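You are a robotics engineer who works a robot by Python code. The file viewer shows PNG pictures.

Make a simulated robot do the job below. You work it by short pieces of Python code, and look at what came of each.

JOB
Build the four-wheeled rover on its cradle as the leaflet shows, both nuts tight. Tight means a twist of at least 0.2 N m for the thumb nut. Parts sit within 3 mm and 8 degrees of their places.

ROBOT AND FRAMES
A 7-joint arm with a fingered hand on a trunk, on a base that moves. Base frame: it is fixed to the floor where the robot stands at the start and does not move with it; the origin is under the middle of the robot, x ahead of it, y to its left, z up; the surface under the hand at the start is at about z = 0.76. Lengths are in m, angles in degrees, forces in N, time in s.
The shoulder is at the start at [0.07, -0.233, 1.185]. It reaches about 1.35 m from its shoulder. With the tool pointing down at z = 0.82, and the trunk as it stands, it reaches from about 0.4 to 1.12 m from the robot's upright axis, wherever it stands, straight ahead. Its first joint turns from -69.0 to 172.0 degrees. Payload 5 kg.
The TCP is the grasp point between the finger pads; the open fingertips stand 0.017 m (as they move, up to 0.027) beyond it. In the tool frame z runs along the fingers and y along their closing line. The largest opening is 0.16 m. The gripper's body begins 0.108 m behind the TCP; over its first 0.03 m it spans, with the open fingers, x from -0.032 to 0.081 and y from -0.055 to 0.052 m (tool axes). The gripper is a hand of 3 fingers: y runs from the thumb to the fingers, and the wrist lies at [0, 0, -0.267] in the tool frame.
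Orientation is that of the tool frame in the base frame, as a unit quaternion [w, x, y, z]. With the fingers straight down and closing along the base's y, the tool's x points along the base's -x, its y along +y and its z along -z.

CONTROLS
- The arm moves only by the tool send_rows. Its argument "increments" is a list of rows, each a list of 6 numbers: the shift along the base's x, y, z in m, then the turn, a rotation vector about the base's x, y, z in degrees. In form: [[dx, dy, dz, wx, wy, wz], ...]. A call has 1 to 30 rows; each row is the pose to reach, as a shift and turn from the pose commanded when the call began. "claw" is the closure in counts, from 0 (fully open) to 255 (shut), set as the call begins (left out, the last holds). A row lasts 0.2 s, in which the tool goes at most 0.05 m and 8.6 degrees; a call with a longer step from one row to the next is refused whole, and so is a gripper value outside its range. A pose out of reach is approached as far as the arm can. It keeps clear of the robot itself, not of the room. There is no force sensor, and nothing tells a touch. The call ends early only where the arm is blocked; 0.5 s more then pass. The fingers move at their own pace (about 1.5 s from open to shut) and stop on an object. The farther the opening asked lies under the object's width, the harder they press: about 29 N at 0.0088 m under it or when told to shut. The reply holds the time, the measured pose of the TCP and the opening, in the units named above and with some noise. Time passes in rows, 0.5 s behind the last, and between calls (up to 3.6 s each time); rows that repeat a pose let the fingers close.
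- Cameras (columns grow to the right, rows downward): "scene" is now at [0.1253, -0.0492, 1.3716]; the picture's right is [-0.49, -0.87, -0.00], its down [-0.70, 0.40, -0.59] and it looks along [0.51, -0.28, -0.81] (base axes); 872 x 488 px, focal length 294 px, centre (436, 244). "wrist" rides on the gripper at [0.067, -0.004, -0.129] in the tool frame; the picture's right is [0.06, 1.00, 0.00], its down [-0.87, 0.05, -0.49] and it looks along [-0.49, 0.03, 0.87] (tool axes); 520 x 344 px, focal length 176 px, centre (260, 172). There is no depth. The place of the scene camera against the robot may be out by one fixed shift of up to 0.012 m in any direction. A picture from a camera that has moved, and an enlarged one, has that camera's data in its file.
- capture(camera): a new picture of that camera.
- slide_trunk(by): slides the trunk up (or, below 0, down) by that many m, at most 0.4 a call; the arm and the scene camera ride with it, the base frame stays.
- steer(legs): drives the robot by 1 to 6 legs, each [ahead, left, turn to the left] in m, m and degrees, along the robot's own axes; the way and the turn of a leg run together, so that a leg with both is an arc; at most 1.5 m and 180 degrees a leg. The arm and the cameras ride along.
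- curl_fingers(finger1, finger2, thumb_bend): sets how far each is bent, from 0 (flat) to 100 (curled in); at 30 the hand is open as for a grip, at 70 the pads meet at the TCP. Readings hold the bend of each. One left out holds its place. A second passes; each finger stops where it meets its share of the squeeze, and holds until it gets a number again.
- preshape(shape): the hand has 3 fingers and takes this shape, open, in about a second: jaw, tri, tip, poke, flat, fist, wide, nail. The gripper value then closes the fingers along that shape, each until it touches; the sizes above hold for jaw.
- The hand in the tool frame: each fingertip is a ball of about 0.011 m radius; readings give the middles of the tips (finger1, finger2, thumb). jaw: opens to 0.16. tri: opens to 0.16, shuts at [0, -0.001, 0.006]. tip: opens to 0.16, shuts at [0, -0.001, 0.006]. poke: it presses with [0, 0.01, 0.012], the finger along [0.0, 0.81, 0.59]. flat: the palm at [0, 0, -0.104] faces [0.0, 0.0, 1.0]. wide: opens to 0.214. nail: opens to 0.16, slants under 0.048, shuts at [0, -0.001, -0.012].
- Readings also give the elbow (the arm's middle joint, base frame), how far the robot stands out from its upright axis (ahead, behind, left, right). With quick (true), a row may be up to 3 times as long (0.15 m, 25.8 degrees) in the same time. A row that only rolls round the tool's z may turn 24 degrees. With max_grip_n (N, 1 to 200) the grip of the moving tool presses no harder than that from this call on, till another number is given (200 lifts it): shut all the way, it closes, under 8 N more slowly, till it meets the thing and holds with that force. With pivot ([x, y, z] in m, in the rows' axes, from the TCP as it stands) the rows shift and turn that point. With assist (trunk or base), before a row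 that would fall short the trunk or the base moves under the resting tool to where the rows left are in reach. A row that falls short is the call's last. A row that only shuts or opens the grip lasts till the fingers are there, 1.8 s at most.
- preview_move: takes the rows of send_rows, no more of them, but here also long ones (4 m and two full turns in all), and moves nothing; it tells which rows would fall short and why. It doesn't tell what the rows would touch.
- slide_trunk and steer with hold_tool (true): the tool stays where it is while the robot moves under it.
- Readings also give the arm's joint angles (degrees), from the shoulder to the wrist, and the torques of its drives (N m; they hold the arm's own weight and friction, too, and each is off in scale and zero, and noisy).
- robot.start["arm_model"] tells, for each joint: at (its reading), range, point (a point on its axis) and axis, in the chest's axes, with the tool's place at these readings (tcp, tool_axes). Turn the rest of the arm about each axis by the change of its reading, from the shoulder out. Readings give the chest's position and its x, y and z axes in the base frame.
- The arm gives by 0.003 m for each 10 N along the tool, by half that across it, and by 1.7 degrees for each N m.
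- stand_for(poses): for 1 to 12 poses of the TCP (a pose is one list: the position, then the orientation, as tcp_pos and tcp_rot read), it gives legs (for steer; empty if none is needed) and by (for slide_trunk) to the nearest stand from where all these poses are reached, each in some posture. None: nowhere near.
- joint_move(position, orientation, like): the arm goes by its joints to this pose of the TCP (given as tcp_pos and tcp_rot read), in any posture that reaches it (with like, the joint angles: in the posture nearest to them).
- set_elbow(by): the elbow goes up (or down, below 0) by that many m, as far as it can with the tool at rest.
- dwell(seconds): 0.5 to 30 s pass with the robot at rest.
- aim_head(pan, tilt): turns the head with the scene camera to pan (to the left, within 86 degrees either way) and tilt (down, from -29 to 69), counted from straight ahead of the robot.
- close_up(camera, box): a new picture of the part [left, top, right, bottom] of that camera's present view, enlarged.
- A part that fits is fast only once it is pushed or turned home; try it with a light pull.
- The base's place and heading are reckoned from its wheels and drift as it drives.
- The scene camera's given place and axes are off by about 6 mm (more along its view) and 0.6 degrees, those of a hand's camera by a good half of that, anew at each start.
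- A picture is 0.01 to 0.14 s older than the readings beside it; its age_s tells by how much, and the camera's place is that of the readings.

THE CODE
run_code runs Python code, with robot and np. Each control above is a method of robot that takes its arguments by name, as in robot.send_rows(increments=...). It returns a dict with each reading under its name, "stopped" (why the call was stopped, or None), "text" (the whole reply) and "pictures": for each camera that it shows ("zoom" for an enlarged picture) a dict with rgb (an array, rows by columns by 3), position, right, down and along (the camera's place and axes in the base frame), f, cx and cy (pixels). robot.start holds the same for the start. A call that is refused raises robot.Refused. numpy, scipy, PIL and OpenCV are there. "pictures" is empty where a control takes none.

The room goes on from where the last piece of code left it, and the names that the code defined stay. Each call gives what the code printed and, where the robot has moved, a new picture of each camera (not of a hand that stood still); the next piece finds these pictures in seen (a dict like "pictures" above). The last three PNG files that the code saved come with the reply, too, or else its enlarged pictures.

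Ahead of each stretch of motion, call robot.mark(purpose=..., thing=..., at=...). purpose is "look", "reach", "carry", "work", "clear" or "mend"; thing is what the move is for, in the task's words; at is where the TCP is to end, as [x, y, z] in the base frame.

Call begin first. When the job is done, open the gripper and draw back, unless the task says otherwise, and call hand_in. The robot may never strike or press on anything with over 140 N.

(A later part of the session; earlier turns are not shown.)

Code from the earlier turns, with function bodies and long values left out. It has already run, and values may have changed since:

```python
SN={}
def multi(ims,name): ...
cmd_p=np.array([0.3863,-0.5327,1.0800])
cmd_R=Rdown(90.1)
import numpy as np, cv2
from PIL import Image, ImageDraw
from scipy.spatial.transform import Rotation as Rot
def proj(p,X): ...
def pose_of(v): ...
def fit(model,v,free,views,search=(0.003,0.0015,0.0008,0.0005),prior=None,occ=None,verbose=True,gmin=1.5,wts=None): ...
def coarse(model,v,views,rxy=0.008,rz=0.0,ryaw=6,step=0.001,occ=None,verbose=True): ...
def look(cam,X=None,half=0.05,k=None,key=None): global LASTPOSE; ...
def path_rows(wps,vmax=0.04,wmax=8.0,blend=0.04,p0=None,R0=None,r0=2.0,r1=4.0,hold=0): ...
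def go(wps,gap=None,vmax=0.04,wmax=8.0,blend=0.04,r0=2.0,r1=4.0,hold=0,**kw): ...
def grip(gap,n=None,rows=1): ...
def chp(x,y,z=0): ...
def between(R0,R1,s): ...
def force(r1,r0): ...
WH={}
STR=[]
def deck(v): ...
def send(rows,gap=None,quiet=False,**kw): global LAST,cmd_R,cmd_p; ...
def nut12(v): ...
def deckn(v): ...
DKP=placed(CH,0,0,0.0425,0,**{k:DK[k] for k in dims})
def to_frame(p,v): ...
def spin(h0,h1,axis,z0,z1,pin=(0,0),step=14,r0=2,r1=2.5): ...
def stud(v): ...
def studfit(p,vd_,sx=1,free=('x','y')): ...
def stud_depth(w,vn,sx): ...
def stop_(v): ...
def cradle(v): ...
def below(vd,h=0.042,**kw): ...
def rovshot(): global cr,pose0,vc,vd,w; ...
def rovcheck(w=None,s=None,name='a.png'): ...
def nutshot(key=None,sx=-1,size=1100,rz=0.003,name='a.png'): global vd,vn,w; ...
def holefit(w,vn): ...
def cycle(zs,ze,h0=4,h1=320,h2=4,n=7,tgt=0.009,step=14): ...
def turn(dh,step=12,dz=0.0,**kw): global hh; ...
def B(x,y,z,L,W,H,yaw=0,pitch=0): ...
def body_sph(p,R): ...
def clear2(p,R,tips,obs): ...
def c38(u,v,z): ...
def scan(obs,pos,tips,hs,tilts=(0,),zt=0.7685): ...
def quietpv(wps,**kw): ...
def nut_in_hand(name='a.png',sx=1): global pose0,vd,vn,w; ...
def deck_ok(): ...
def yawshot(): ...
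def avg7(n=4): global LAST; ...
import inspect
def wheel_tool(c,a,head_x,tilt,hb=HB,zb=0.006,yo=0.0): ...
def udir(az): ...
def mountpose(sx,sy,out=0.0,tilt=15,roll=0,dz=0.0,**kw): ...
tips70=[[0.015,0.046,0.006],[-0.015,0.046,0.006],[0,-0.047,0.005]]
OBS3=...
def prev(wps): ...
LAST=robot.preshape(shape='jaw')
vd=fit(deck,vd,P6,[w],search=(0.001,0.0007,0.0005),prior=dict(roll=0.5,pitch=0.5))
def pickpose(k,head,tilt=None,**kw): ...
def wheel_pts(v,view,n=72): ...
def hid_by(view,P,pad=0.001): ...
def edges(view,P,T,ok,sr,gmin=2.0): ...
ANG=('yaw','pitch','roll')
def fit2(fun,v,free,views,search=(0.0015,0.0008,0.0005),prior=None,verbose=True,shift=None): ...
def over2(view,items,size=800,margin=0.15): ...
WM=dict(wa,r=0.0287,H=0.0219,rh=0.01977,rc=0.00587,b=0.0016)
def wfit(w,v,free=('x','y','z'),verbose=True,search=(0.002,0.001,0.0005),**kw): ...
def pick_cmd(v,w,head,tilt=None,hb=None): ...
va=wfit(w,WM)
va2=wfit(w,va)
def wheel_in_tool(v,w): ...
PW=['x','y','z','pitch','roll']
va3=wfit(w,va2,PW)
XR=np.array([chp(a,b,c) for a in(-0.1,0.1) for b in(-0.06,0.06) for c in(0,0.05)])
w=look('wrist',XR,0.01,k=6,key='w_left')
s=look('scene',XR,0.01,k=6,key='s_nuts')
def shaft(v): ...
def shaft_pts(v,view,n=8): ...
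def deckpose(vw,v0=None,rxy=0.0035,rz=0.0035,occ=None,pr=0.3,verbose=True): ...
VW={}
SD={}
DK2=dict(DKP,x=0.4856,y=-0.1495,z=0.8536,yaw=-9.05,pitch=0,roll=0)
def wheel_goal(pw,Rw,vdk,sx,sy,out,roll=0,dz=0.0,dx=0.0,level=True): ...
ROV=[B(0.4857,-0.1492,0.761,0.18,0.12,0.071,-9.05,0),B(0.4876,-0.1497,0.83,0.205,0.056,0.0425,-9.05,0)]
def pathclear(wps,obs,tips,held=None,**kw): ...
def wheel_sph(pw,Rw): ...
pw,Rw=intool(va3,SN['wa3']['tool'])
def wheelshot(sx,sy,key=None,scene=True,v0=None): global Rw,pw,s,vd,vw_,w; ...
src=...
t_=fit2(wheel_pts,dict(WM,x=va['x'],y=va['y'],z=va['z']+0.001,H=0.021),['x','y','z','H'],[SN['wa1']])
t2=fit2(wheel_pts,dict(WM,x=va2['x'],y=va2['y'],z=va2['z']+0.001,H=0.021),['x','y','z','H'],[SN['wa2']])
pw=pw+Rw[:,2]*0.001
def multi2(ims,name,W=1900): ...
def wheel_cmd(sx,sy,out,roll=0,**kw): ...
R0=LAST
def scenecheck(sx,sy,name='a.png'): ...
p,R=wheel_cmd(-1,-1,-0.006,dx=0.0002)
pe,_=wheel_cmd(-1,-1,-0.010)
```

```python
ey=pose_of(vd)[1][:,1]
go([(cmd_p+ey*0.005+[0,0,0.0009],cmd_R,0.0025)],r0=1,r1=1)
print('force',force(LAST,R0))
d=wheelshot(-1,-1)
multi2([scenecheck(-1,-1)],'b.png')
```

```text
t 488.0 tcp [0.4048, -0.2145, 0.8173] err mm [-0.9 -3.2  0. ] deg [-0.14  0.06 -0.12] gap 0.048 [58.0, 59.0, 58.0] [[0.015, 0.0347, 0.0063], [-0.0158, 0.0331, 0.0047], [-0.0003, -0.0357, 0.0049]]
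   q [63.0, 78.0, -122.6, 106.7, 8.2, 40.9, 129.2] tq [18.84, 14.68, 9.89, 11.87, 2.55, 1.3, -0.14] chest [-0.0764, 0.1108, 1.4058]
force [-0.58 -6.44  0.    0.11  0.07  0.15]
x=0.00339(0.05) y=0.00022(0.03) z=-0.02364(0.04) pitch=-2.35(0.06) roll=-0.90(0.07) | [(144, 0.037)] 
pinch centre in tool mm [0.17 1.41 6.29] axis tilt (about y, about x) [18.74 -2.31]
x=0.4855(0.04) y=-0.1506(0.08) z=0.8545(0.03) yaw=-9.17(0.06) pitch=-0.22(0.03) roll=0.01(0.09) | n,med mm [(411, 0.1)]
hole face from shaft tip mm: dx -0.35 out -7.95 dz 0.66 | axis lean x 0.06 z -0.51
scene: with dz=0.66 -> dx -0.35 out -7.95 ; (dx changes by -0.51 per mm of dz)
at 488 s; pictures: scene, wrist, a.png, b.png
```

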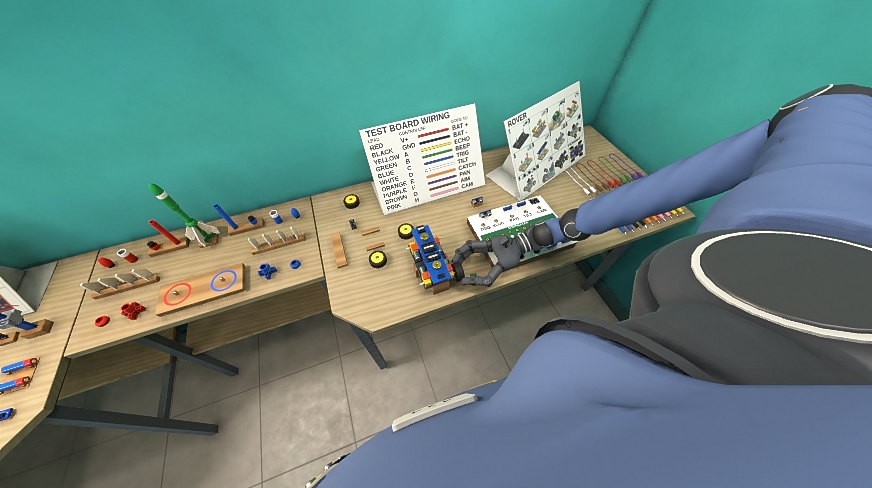

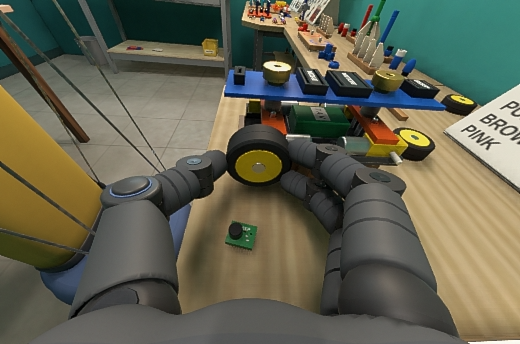

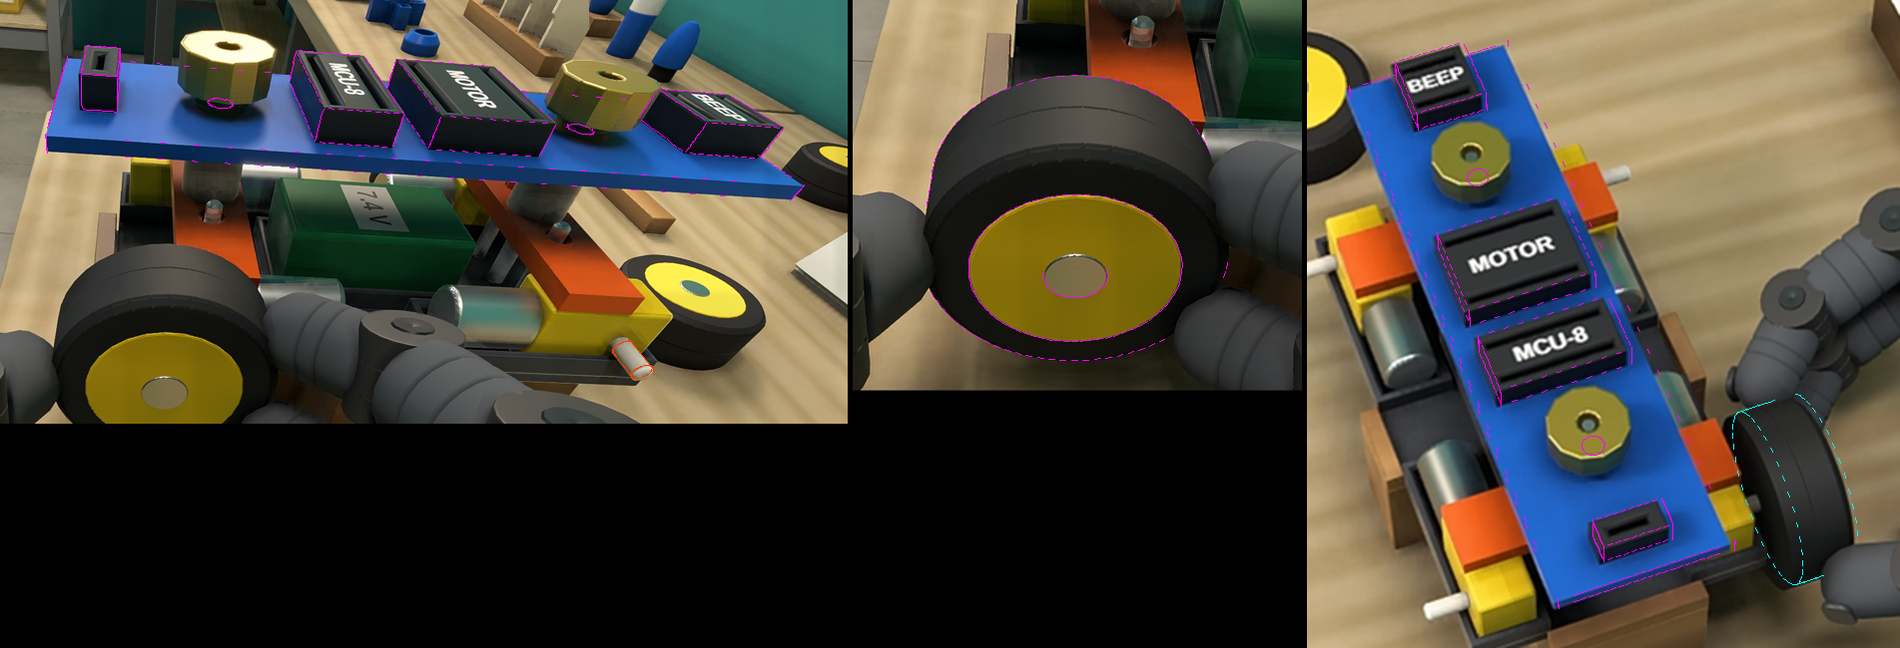

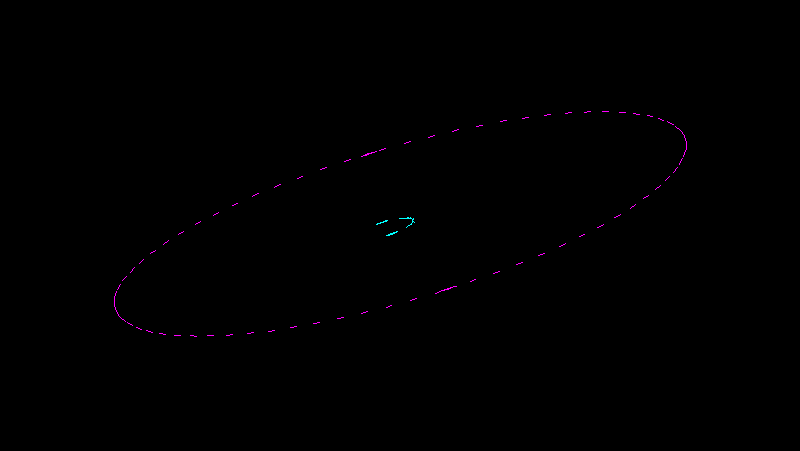

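```python
print(s['position'],s['cam'],s['rgb'].shape)
go([(cmd_p+ey*0.0025,cmd_R,0.0015)],r0=1,r1=1)
print('force',force(LAST,R0))
d=wheelshot(-1,-1)
print(s['position'],s['cam'],s['rgb'].shape,vd['yaw'])
def zoomat(view,X,half,size=700,gain=1.0):
    u=proj(view,np.atleast_2d(X))[0]; dep=(np.array(X)-view['position'])@view['along']; h=half*view['f']/dep
    im=Image.fromarray(np.clip(view['rgb']*float(gain),0,255).astype(np.uint8)).transform((size,size),Image.EXTENT,(u[0]-h,u[1]-h,u[0]+h,u[1]+h),Image.BICUBIC); return im
multi2([zoomat(s,chp(-0.068,-0.055,0.004),0.045,800,1.6)],'b.png')
```

```text
[0.0491 0.0714 1.5919] scene (588, 1044, 3)
t 488.8 tcp [0.4039, -0.2135, 0.817] err mm [-2.2 -4.7 -0.3] deg [-0.2   0.09 -0.3 ] gap 0.048 [58.0, 59.0, 58.0] [[0.015, 0.0347, 0.0063], [-0.0158, 0.0331, 0.0047], [-0.0003, -0.0357, 0.0049]]
   q [62.9, 78.0, -122.6, 106.8, 8.2, 40.7, 129.3] tq [19.31, 11.42, 10.45, 13.45, 2.64, 1.11, -0.16] chest [-0.0768, 0.1104, 1.4059]
force [ -2.35 -11.26   2.03   0.14   0.07   0.13]
x=0.00222(0.05) y=0.00054(0.03) z=-0.02340(0.05) pitch=-0.37(0.06) roll=0.06(0.06) | [(142, 0.036)] 
pinch centre in tool mm [0.28 1.22 5.88] axis tilt (about y, about x) [18.44 -2.09]
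x=0.4861(0.04) y=-0.1505(0.08) z=0.8529(0.03) yaw=-9.58(0.06) pitch=-0.25(0.03) roll=-0.03(0.09) | n,med mm [(411, 0.11)]
hole face from shaft tip mm: dx -0.28 out -8.08 dz 0.66 | axis lean x 0.09 z -0.18
[0.0487 0.071  1.592 ] scene (588, 1038, 3) -9.584430764335716
at 489 s; pictures: scene, wrist, a.png, b.png
```

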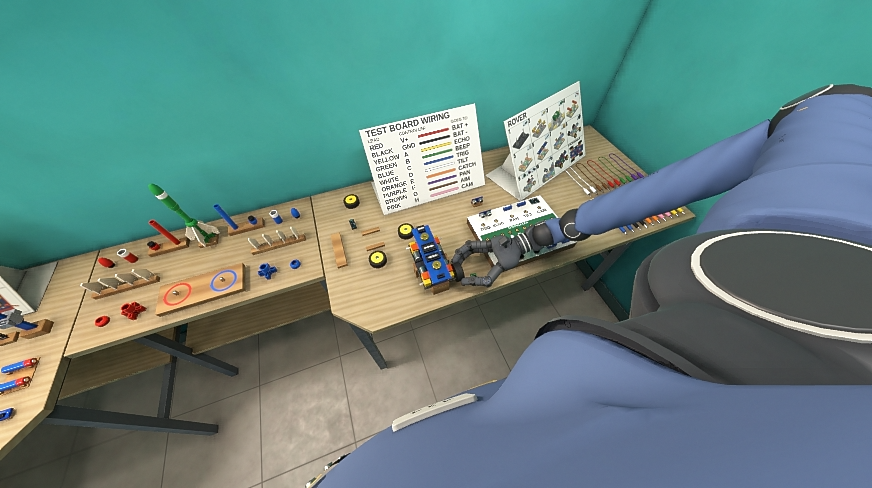

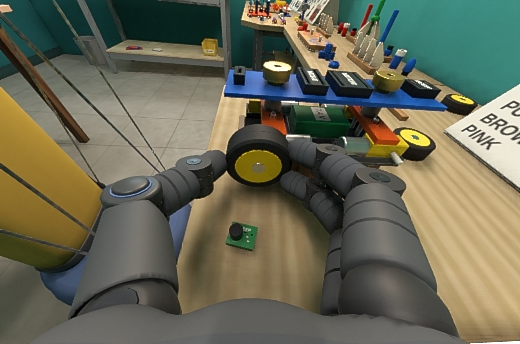

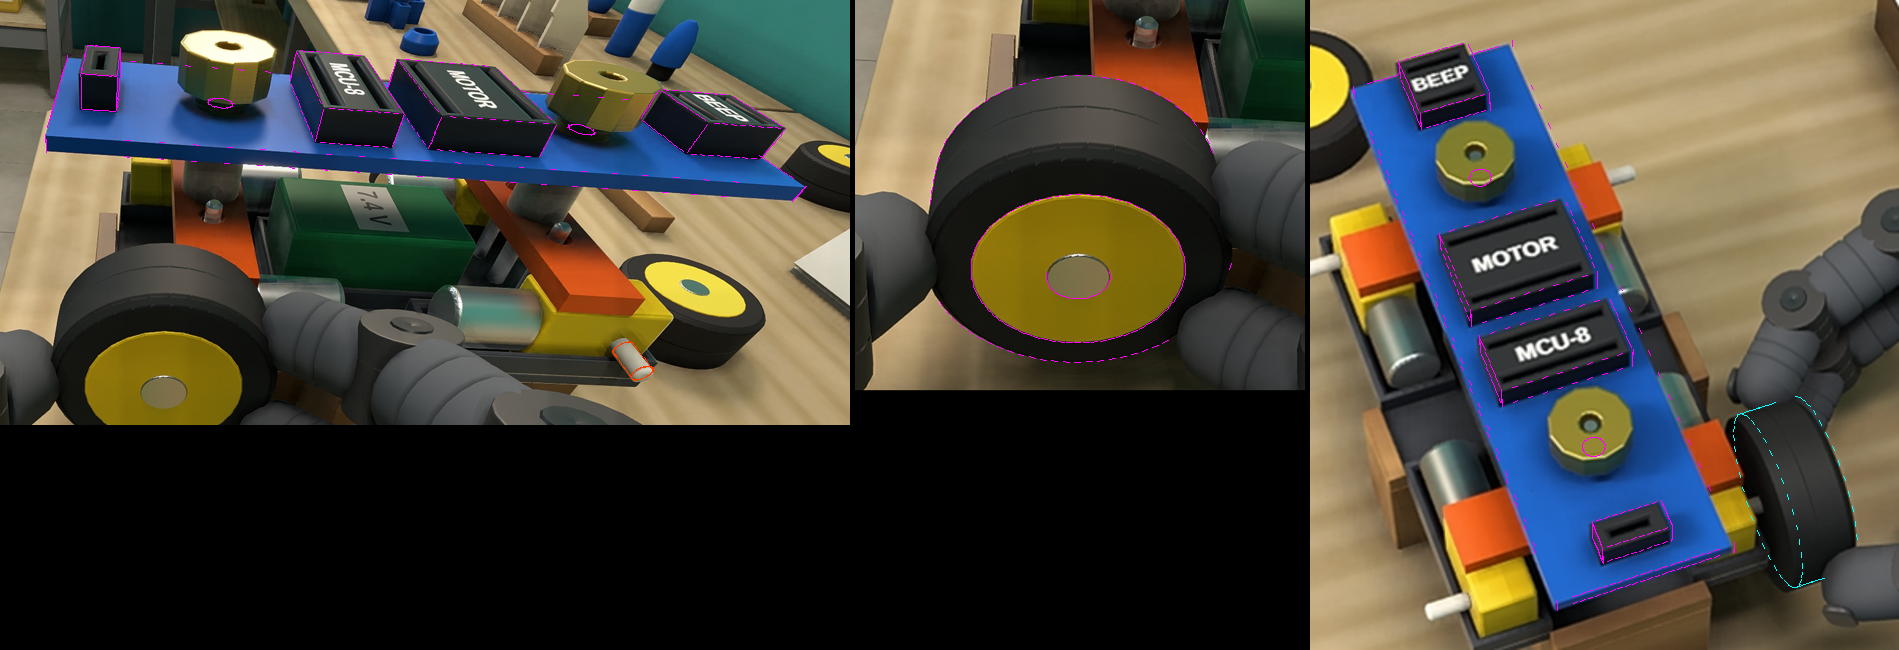

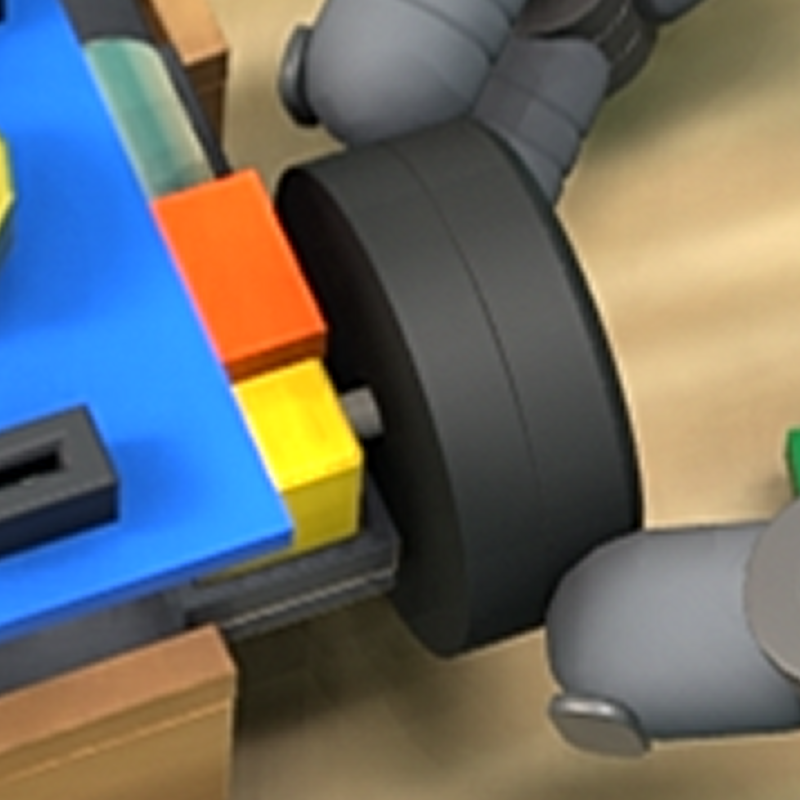

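```python
go([(cmd_p-ey*0.0068,cmd_R,0.003)],r0=1,r1=1)
print('force',force(LAST,R0))
d=wheelshot(-1,-1)
multi2([zoomat(s,chp(-0.068,-0.055,0.004),0.045,800,1.6)],'b.png')
```

```text
t 489.8 tcp [0.4056, -0.2141, 0.8167] err mm [ 0.6  1.4 -0.6] deg [0.05 0.13 0.05] gap 0.0476 [58.0, 59.0, 58.0] [[0.015, 0.0347, 0.0063], [-0.015, 0.0331, 0.0056], [-0.0003, -0.0357, 0.0049]]
   q [62.7, 78.0, -122.4, 106.4, 8.1, 41.3, 129.2] tq [18.13, 18.76, 8.8, 7.67, 1.83, 0.28, -0.18] chest [-0.0762, 0.1111, 1.4058]
force [-0.28 -0.25  2.19  0.23  0.04  0.04]
x=0.00216(0.04) y=0.00026(0.03) z=-0.02415(0.05) pitch=-0.08(0.05) roll=-0.21(0.06) | [(143, 0.036)] 
pinch centre in tool mm [0.37 1.05 6.61] axis tilt (about y, about x) [18.27 -2.23]
x=0.4860(0.04) y=-0.1506(0.08) z=0.8535(0.03) yaw=-9.30(0.06) pitch=-0.17(0.03) roll=0.03(0.09) | n,med mm [(412, 0.09)]
hole face from shaft tip mm: dx -0.20 out -8.19 dz 0.65 | axis lean x 0.23 z -0.11
at 490 s; pictures: scene, wrist, a.png, b.png
```

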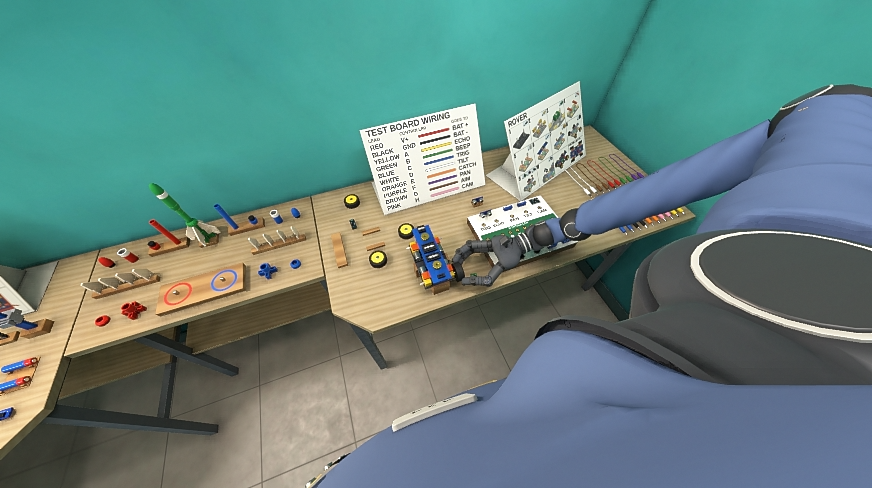

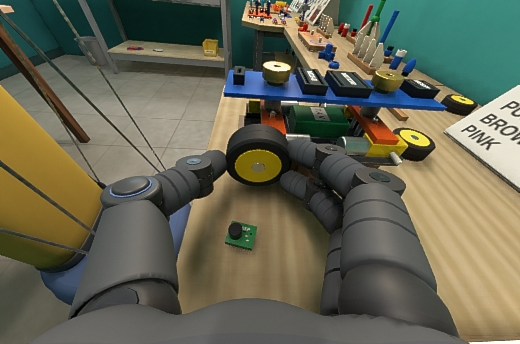

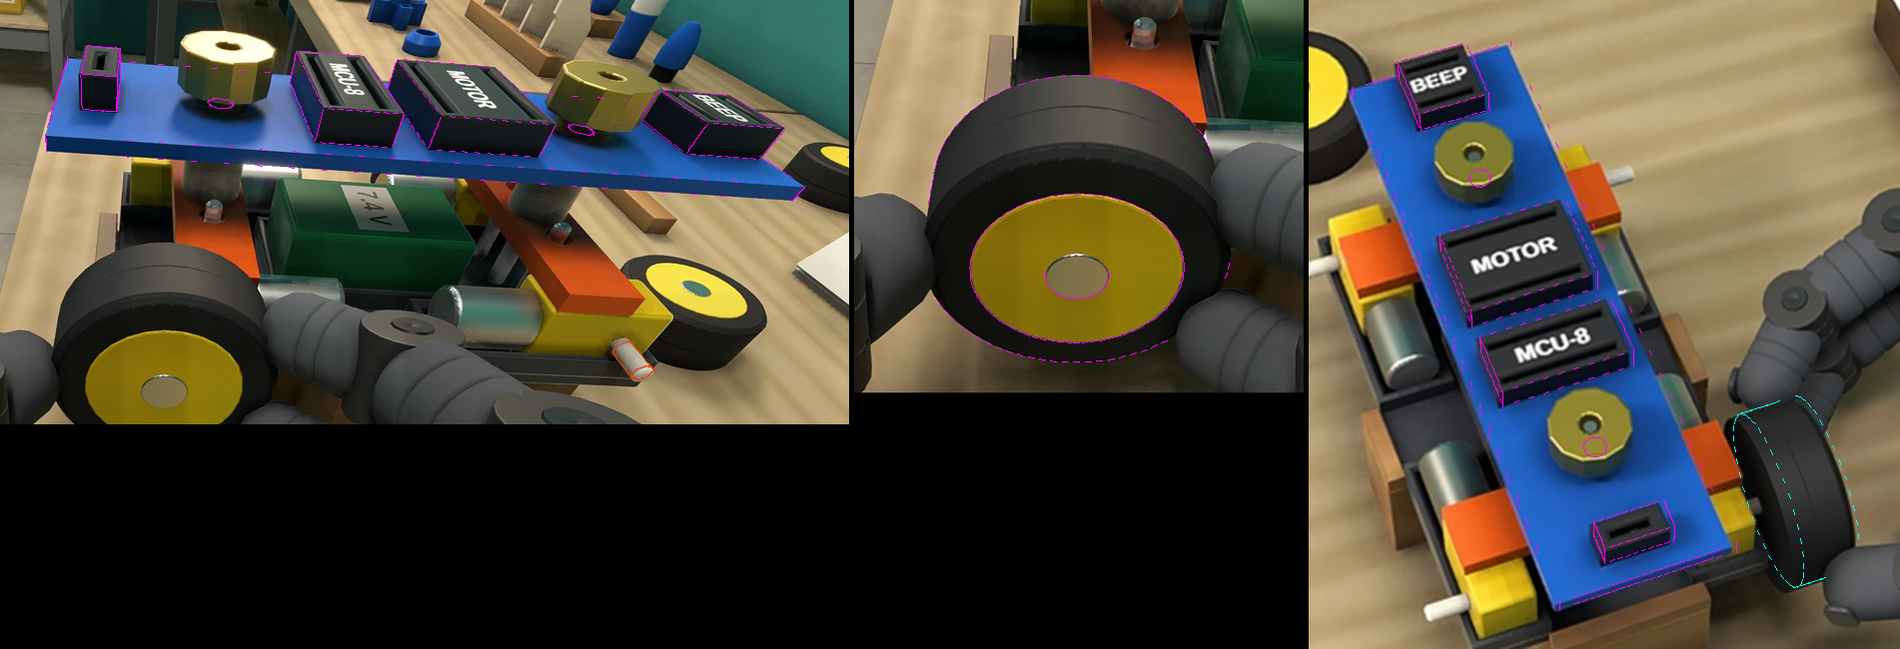

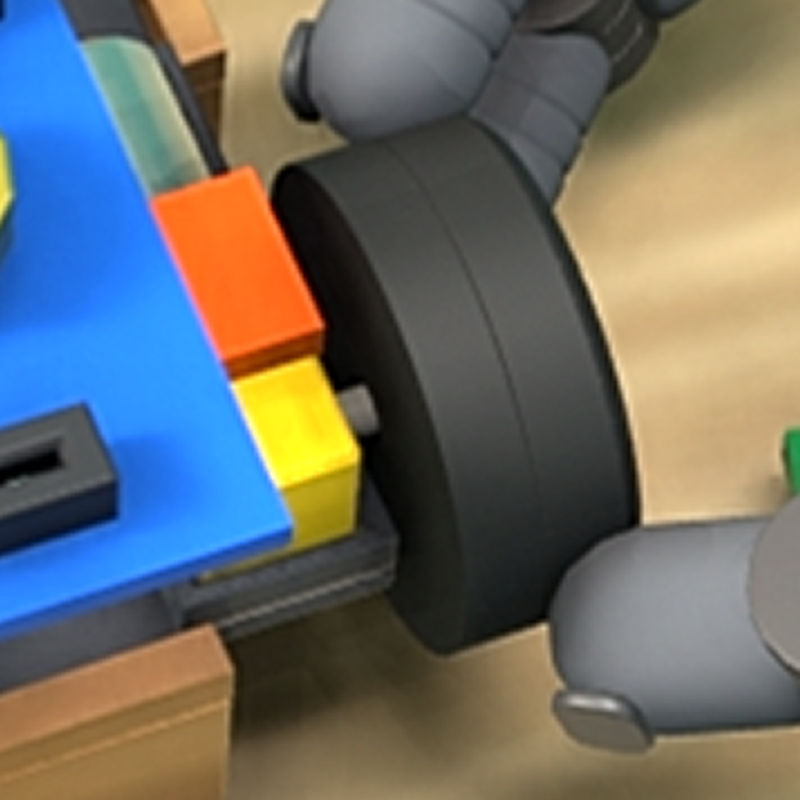

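```python
go([(cmd_p-ey*0.0028,cmd_R,0.003)],r0=1,r1=1)
print('force',force(LAST,R0))
d=wheelshot(-1,-1,scene=False)
```

```text
t 490.6 tcp [0.4064, -0.2171, 0.8184] err mm [1.8 1.2 1.1] deg [-0.02  0.07 -0.  ] gap 0.0468 [58.0, 59.0, 58.0] [[0.015, 0.0347, 0.0063], [-0.015, 0.0331, 0.0056], [-0.0007, -0.0343, 0.005]]
   q [62.7, 78.0, -122.3, 106.2, 8.0, 41.7, 129.1] tq [17.19, 20.2, 7.79, 6.86, 1.72, 0.2, -0.17] chest [-0.076, 0.1111, 1.4058]
force [0.75 1.68 2.22 0.17 0.09 0.17]
x=0.00242(0.05) y=0.00066(0.03) z=-0.02462(0.05) pitch=0.30(0.06) roll=-0.69(0.07) | [(141, 0.039)] 
pinch centre in tool mm [0.44 1.68 7.12] axis tilt (about y, about x) [18.21 -2.98]
x=0.4852(0.04) y=-0.1507(0.09) z=0.8533(0.03) yaw=-8.44(0.06) pitch=-0.24(0.03) roll=-0.03(0.09) | n,med mm [(410, 0.11)]
hole face from shaft tip mm: dx -0.15 out -8.12 dz 0.64 | axis lean x 0.27 z -0.12
at 491 s; pictures: scene, wrist, a.png
```

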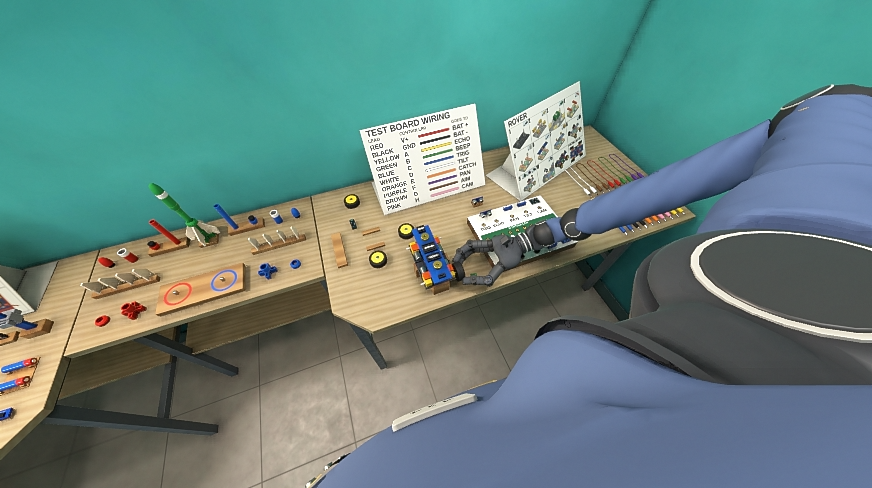

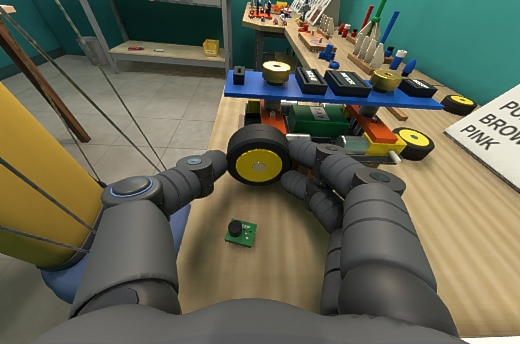

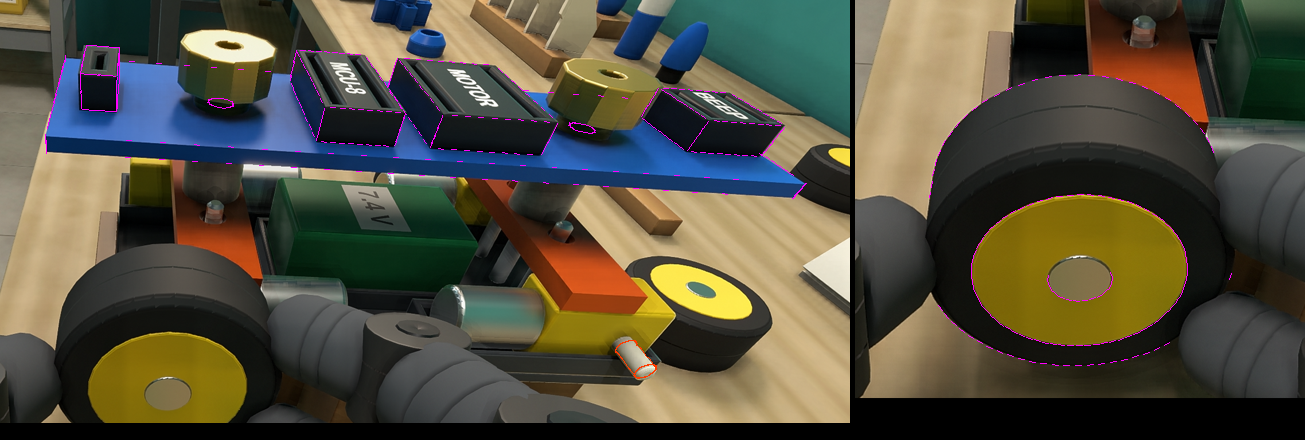

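```python
print(STR)
SD[-1,-1].update(x=-0.0680,z=-0.0377); 
for k in [(1,-1),(1,1),(-1,1)]: SD[k]['z']=-0.0377
def cyl_ob(k): return ('cyl',dict(x=WH[k]['x'],y=WH[k]['y'],z=0.761,yaw=0,pitch=0,roll=0,r=0.0288,H=0.023))
def mounted(sx,sy):
    c=chp(sx*0.068,sy*0.0515,0.004); return ('cyl',dict(x=c[0],y=c[1],z=c[2],yaw=-9.2,pitch=0,roll=-90*sy,r=0.0288,H=0.0225))
STRO=[o if isinstance(o,tuple) else ('box',o) for o in STR]
tips82=[[0.015,0.052,0.006],[-0.015,0.052,0.006],[0,-0.054,0.005]]
for hd in (0,20,40,60,80,100,120):
    pp,Rp=pickpose('b',hd,15)
    pm,Rm=wheel_goal(pw,Rw,DK2,1,-1,0.007,roll=-10)
    wps=[(cmd_p-cmd_R[:,2]*0.03+[0,0,0.01],cmd_R),(np.array([0.43,-0.23,0.93]),between(cmd_R,Rp,0.2)),(np.array([0.56,-0.05,0.93]),between(cmd_R,Rp,0.85)),(pp+[0,0,0.06],Rp),(pp,Rp),(pp+[0,0,0.06],Rp),(np.array([0.58,-0.06,0.935]),between(Rp,Rm,0.3)),(np.array([0.545,-0.22,0.94]),between(Rp,Rm,0.85)),(pm+[-0.002,-0.012,0.07],Rm),(pm,Rm)]
    print(hd,clear2(pp,Rp,tips82,ROV+STRO+[cyl_ob('c')]),quietpv(wps))
for ro in (0,-10,-15,-20): print(ro,[clear2(*wheel_goal(pw,Rw,DK2,1,-1,o,roll=ro),tips70,OBS3[:3]+[mounted(-1,-1)]) for o in (0.007,-0.008)])
multi2([zoomat(w,chp(0.068,-0.055,0.004),0.03,600)],'a.png')
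```

```text
[{'L': 0.014, 'W': 0.064, 'H': 0.009, 'x': 0.6564556229467124, 'y': -0.024426389983573438, 'z': np.float64(0.7612), 'yaw': -8.977455771260113, 'pitch': 0, 'roll': 0}, {'L': 0.014, 'W': 0.064, 'H': 0.009, 'x': 0.72549180268051, 'y': -0.03511023088890655, 'z': np.float64(0.7612), 'yaw': -8.398902538550686, 'pitch': 0, 'roll': 0}]
0 [75, 111, -6, 54, 77] every row is in reach
20 [56, 88, 1, 57, 96] every row is in reach
40 [34, 65, 3, 65, 100] every row is in reach
60 [17, 47, 17, 80, 81] every row is in reach
80 [7, 36, 34, 98, 64] every row is in reach
100 [6, 34, 27, 94, 50] every row is in reach
120 [25, 43, 9, 77, 44] every row is in reach
0 [[16, 11, 47, 46], [22, 16, 52, 39]]
-10 [[19, 17, 52, 46], [19, 21, 57, 38]]
-15 [[16, 19, 54, 47], [16, 23, 59, 39]]
-20 [[11, 22, 56, 48], [12, 26, 62, 40]]
at 491 s; pictures: scene, wrist, a.png
```

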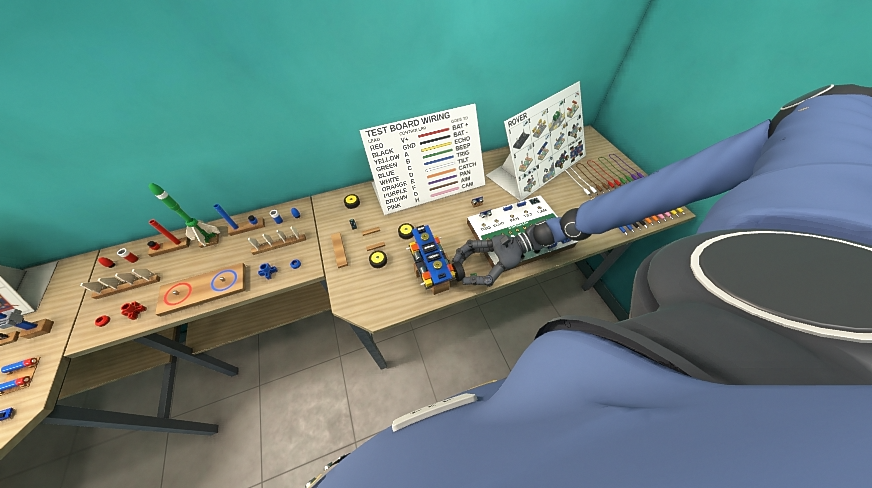

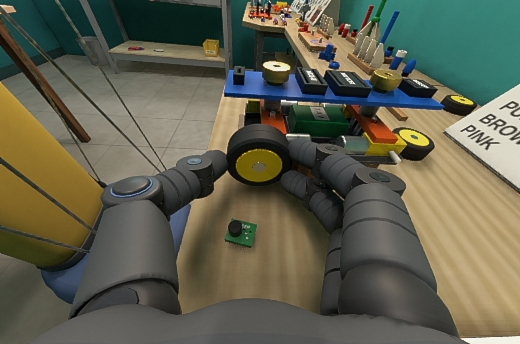

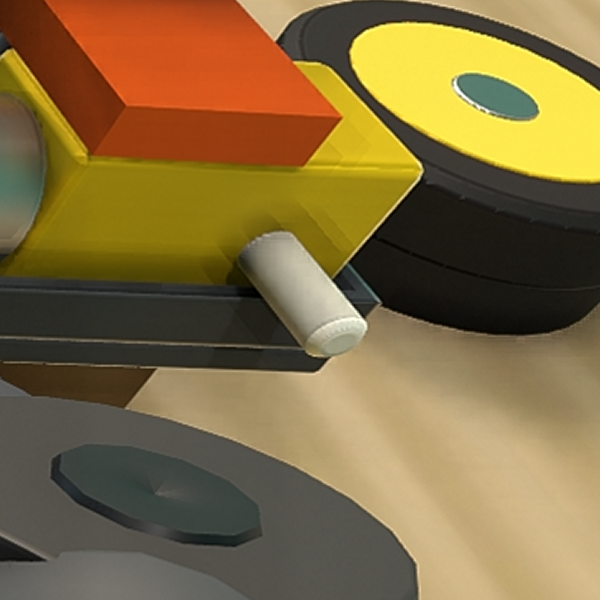

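```python
VW['side']=to_frame(w,vd); VW['side'].pop('sph',None); VW['side'].pop('_g',None)
t_=fit2(shaft_pts,dict(SD[1,-1],L=0.009),['x','y','z'],[VW['side'],VW['w_nuts']],search=(0.001,0.0006,0.0004),prior=dict(z=0.0005,y=0.0005))
im0=over2(VW['side'],[(shaft_pts,t_)],400,0.5)
TILT=14; HB=0.0173
pp,Rp=pickpose('b',60); ph=pp+[0,0,0.032]
pb=cmd_p-cmd_R[:,2]*0.03+[0,0,0.01]
robot.mark(purpose='clear',thing='wheel',at=pb.tolist())
grip(0.078,rows=1)
wps=[(pb,cmd_R,0.025),(np.array([0.42,-0.245,0.93]),between(cmd_R,Rp,0.15)),(np.array([0.56,-0.06,0.94]),between(cmd_R,Rp,0.85)),(pp+[0,0,0.09],Rp),(ph,Rp)]
C=pathclear(wps,ROV+OBS3[:4]+[mounted(-1,-1)],tips82,blend=0.04); print(C.T)
rows=path_rows(wps,blend=0.04)
if C[:,:-1].min()>0 and C[:,-1].min()>2:
    robot.mark(purpose='reach',thing='wheel',at=pp.tolist())
    send(rows,0.082)
    w=look('wrist',np.array([[WH['b']['x'],WH['b']['y'],0.772]]),0.07,k=6,key='wb_1')
    va=wfit(w,dict(WM,x=WH['b']['x'],y=WH['b']['y']-0.001,z=0.761,yaw=0,pitch=0,roll=0),['x','y'],search=(0.003,0.002)); va=wfit(w,va)
    s=look('scene',XR,0.03,k=6)
    multi2([im0,over2(w,[(wheel_pts,va)],600,0.5),zoomat(s,chp(0,-0.02,0.02),0.13,700)],'a.png')
```

```text
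x=0.06895(0.09) y=-0.05936(0.06) z=-0.03808(0.07) | [(14, 0.059), (17, 0.401)] 
t 491.8 tcp [0.4038, -0.2178, 0.8167] err mm [-0.8  0.5 -0.6] deg [ 0.1   0.17 -0.02] gap 0.0777 [51.0, 51.0, 51.0] [[0.0149, 0.0492, 0.0081], [-0.0148, 0.0491, 0.0066], [-0.0003, -0.0511, 0.0051]]
   q [62.6, 78.1, -122.3, 106.1, 8.2, 41.8, 129.2] tq [18.99, 18.49, 8.44, 9.16, 2.16, 0.93, -0.15] chest [-0.076, 0.1106, 1.4058]
[[  4  22  37  58  77  78  73  72  72  73  75  77  80  78  64  47  35  29  26  25]
 [ 36  50  56  63  65  57  48  39  33  33  34  37  40  43  44  51  54  49  47  46]
 [ 21  30  59 102 129 140 150 162 176 191 207 223 241 256 268 279 281 276 272 272]
 [119 113 114 133 157 178 200 224 241 250 259 270 283 295 306 317 320 316 314 314]
 [151 150 158 180 205 226 249 269 290 311 324 339 356 373 386 398 402 399 397 397]
 [ 16  31  63 106 129 143 155 169 186 204 224 246 268 290 307 321 324 319 317 316]
 [ 13  22  34  53  66  65  61  60  64  73  87 104 123 142 158 169 170 163 159 158]]
t 496.2 tcp [0.5971, -0.0092, 0.8165] err mm [-0.7  0.5  0.2] deg [ 0.02  0.2  -0.13] gap 0.0815 [50.0, 50.0, 50.0] [[0.0162, 0.0508, 0.007], [-0.0153, 0.0512, 0.0058], [0.0003, -0.0529, 0.0052]]
   q [90.6, 26.6, -120.7, 112.0, -67.1, -23.5, 114.4] tq [49.12, -0.02, 13.04, 5.65, -0.15, -0.53, -0.12] chest [-0.073, 0.1153, 1.3917]
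x=0.60210(0.02) y=-0.01171(0.02) | [(171, 0.231)] 
x=0.60089(0.03) y=-0.01112(0.02) z=0.76257(0.05) | [(170, 0.031)]
at 496 s; pictures: scene, wrist, a.png
```

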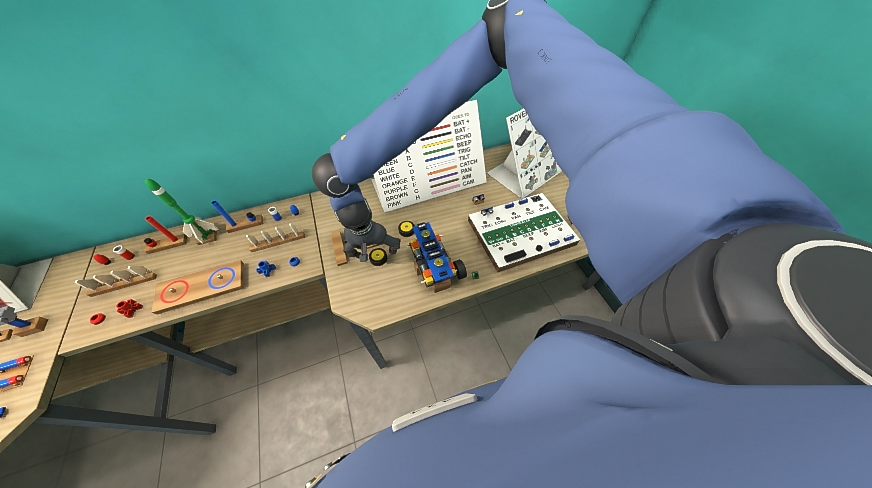

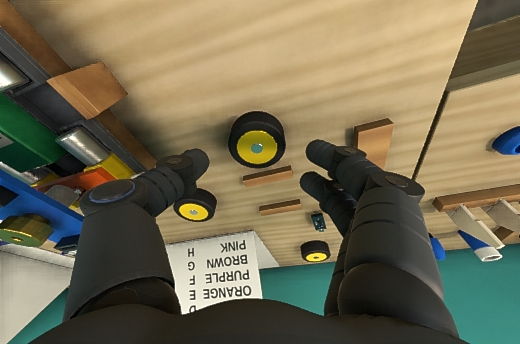

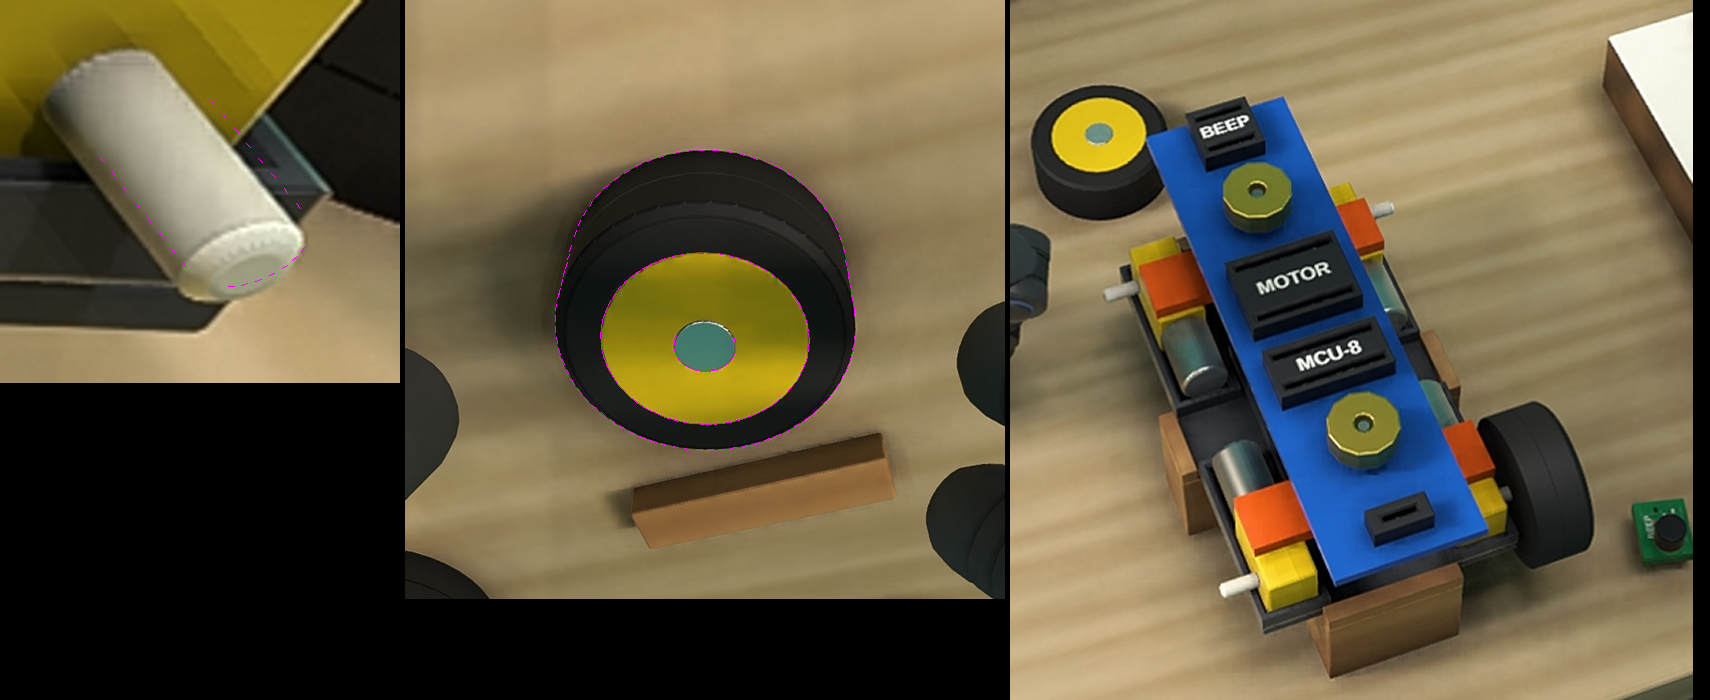

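```python
def pick_wheel(va,head,key=None):
    global w,va3,pw,Rw
    pp,Rp=pick_cmd(va,w,head)
    go([(pp+[0,0,0.012],Rp,0.02),(pp,Rp,0.01)],gap=0.072,r0=1.5,r1=2,blend=0.01,quiet=True)
    grip(0.043,20,rows=2)
    w=look('wrist',np.array([[va['x'],va['y'],0.772]]),0.06,k=6,key=key)
    tp,tR=w['tool']; c=tp+tR@np.array([0.0001,0.002,0.0057])-[0,0,HB]
    va3=wfit(w,dict(va,x=c[0],y=c[1],z=c[2]),search=(0.003,0.002)); va3=wfit(w,va3,PW); pw,Rw=wheel_in_tool(va3,w)
    multi2([over2(w,[(wheel_pts,va3)],800,0.5)],'a.png')
pick_wheel(va,60)
s=look('scene',XR,0.02,k=6,key='s_w1')
vs_=fit(deck,coarse(deck,DKP,[s],rxy=0.004,ryaw=1),['x','y','yaw'],[s],search=(0.001,0.0007,0.0005)); VW['s1']=to_frame(s,vs_); VW['s1'].pop('sph',None)
t_=fit2(shaft_pts,dict(SD[1,-1],x=0.0682,y=-0.0602,L=0.009),['x','y'],[VW['side']],search=(0.0008,0.0005,0.0003))
t2=fit2(shaft_pts,dict(t_,L=0.006),['x','y'],[VW['s1']],search=(0.0008,0.0005))
t3=fit2(shaft_pts,dict(SD[1,1],L=0.009),['x','y'],[VW['s1']],search=(0.0008,0.0005))
t4=fit2(shaft_pts,dict(SD[-1,1],L=0.009),['x','y'],[VW['s1']],search=(0.0008,0.0005))
multi2([over2(VW['side'],[(shaft_pts,t_)],400,0.5),over2(VW['s1'],[(shaft_pts,t2)],400,0.5),over2(VW['s1'],[(shaft_pts,t3)],400,0.5),over2(VW['s1'],[(shaft_pts,t4)],400,0.5)],'b.png')
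```

```text
t 498.4 tcp [0.5989, -0.0118, 0.7852] err mm [-0.4 -0.1  0.5] deg [ 0.13  0.17 -0.11] gap 0.0503 [58.0, 58.0, 57.0] [[0.0143, 0.0349, 0.0055], [-0.015, 0.035, 0.0057], [0.0, -0.0364, 0.0039]]
   q [88.0, 26.4, -121.3, 109.7, -65.4, -25.3, 112.4] tq [48.96, 0.81, 12.77, 5.69, -0.12, -0.62, -0.13] chest [-0.073, 0.115, 1.3917]
x=0.60049(0.04) y=-0.00942(0.02) z=0.76139(0.05) | [(142, 0.076)] 
x=0.60031(0.04) y=-0.00962(0.03) z=0.76139(0.05) pitch=0.71(0.06) roll=-0.74(0.07) | [(138, 0.029)] 
pinch centre in tool mm [0.66 1.66 5.47] axis tilt (about y, about x) [14.13 -1.1 ]
coarse [-1.  0.  0.] 1.0 5.32
x=0.4850(0.05) y=-0.1493(0.04) yaw=-8.54(0.03) | n,med mm [(426, 0.14)]
x=0.06730(0.05) y=-0.06096(0.06) | [(23, 0.075)] 
x=0.06856(0.12) y=-0.05984(0.13) | [(22, 0.096)] 
x=0.06787(0.12) y=0.05947(0.19) | [(20, 0.17)] 
x=-0.06816(0.10) y=0.05931(0.10) | [(23, 0.169)]
at 498 s; pictures: scene, wrist, a.png, b.png
```

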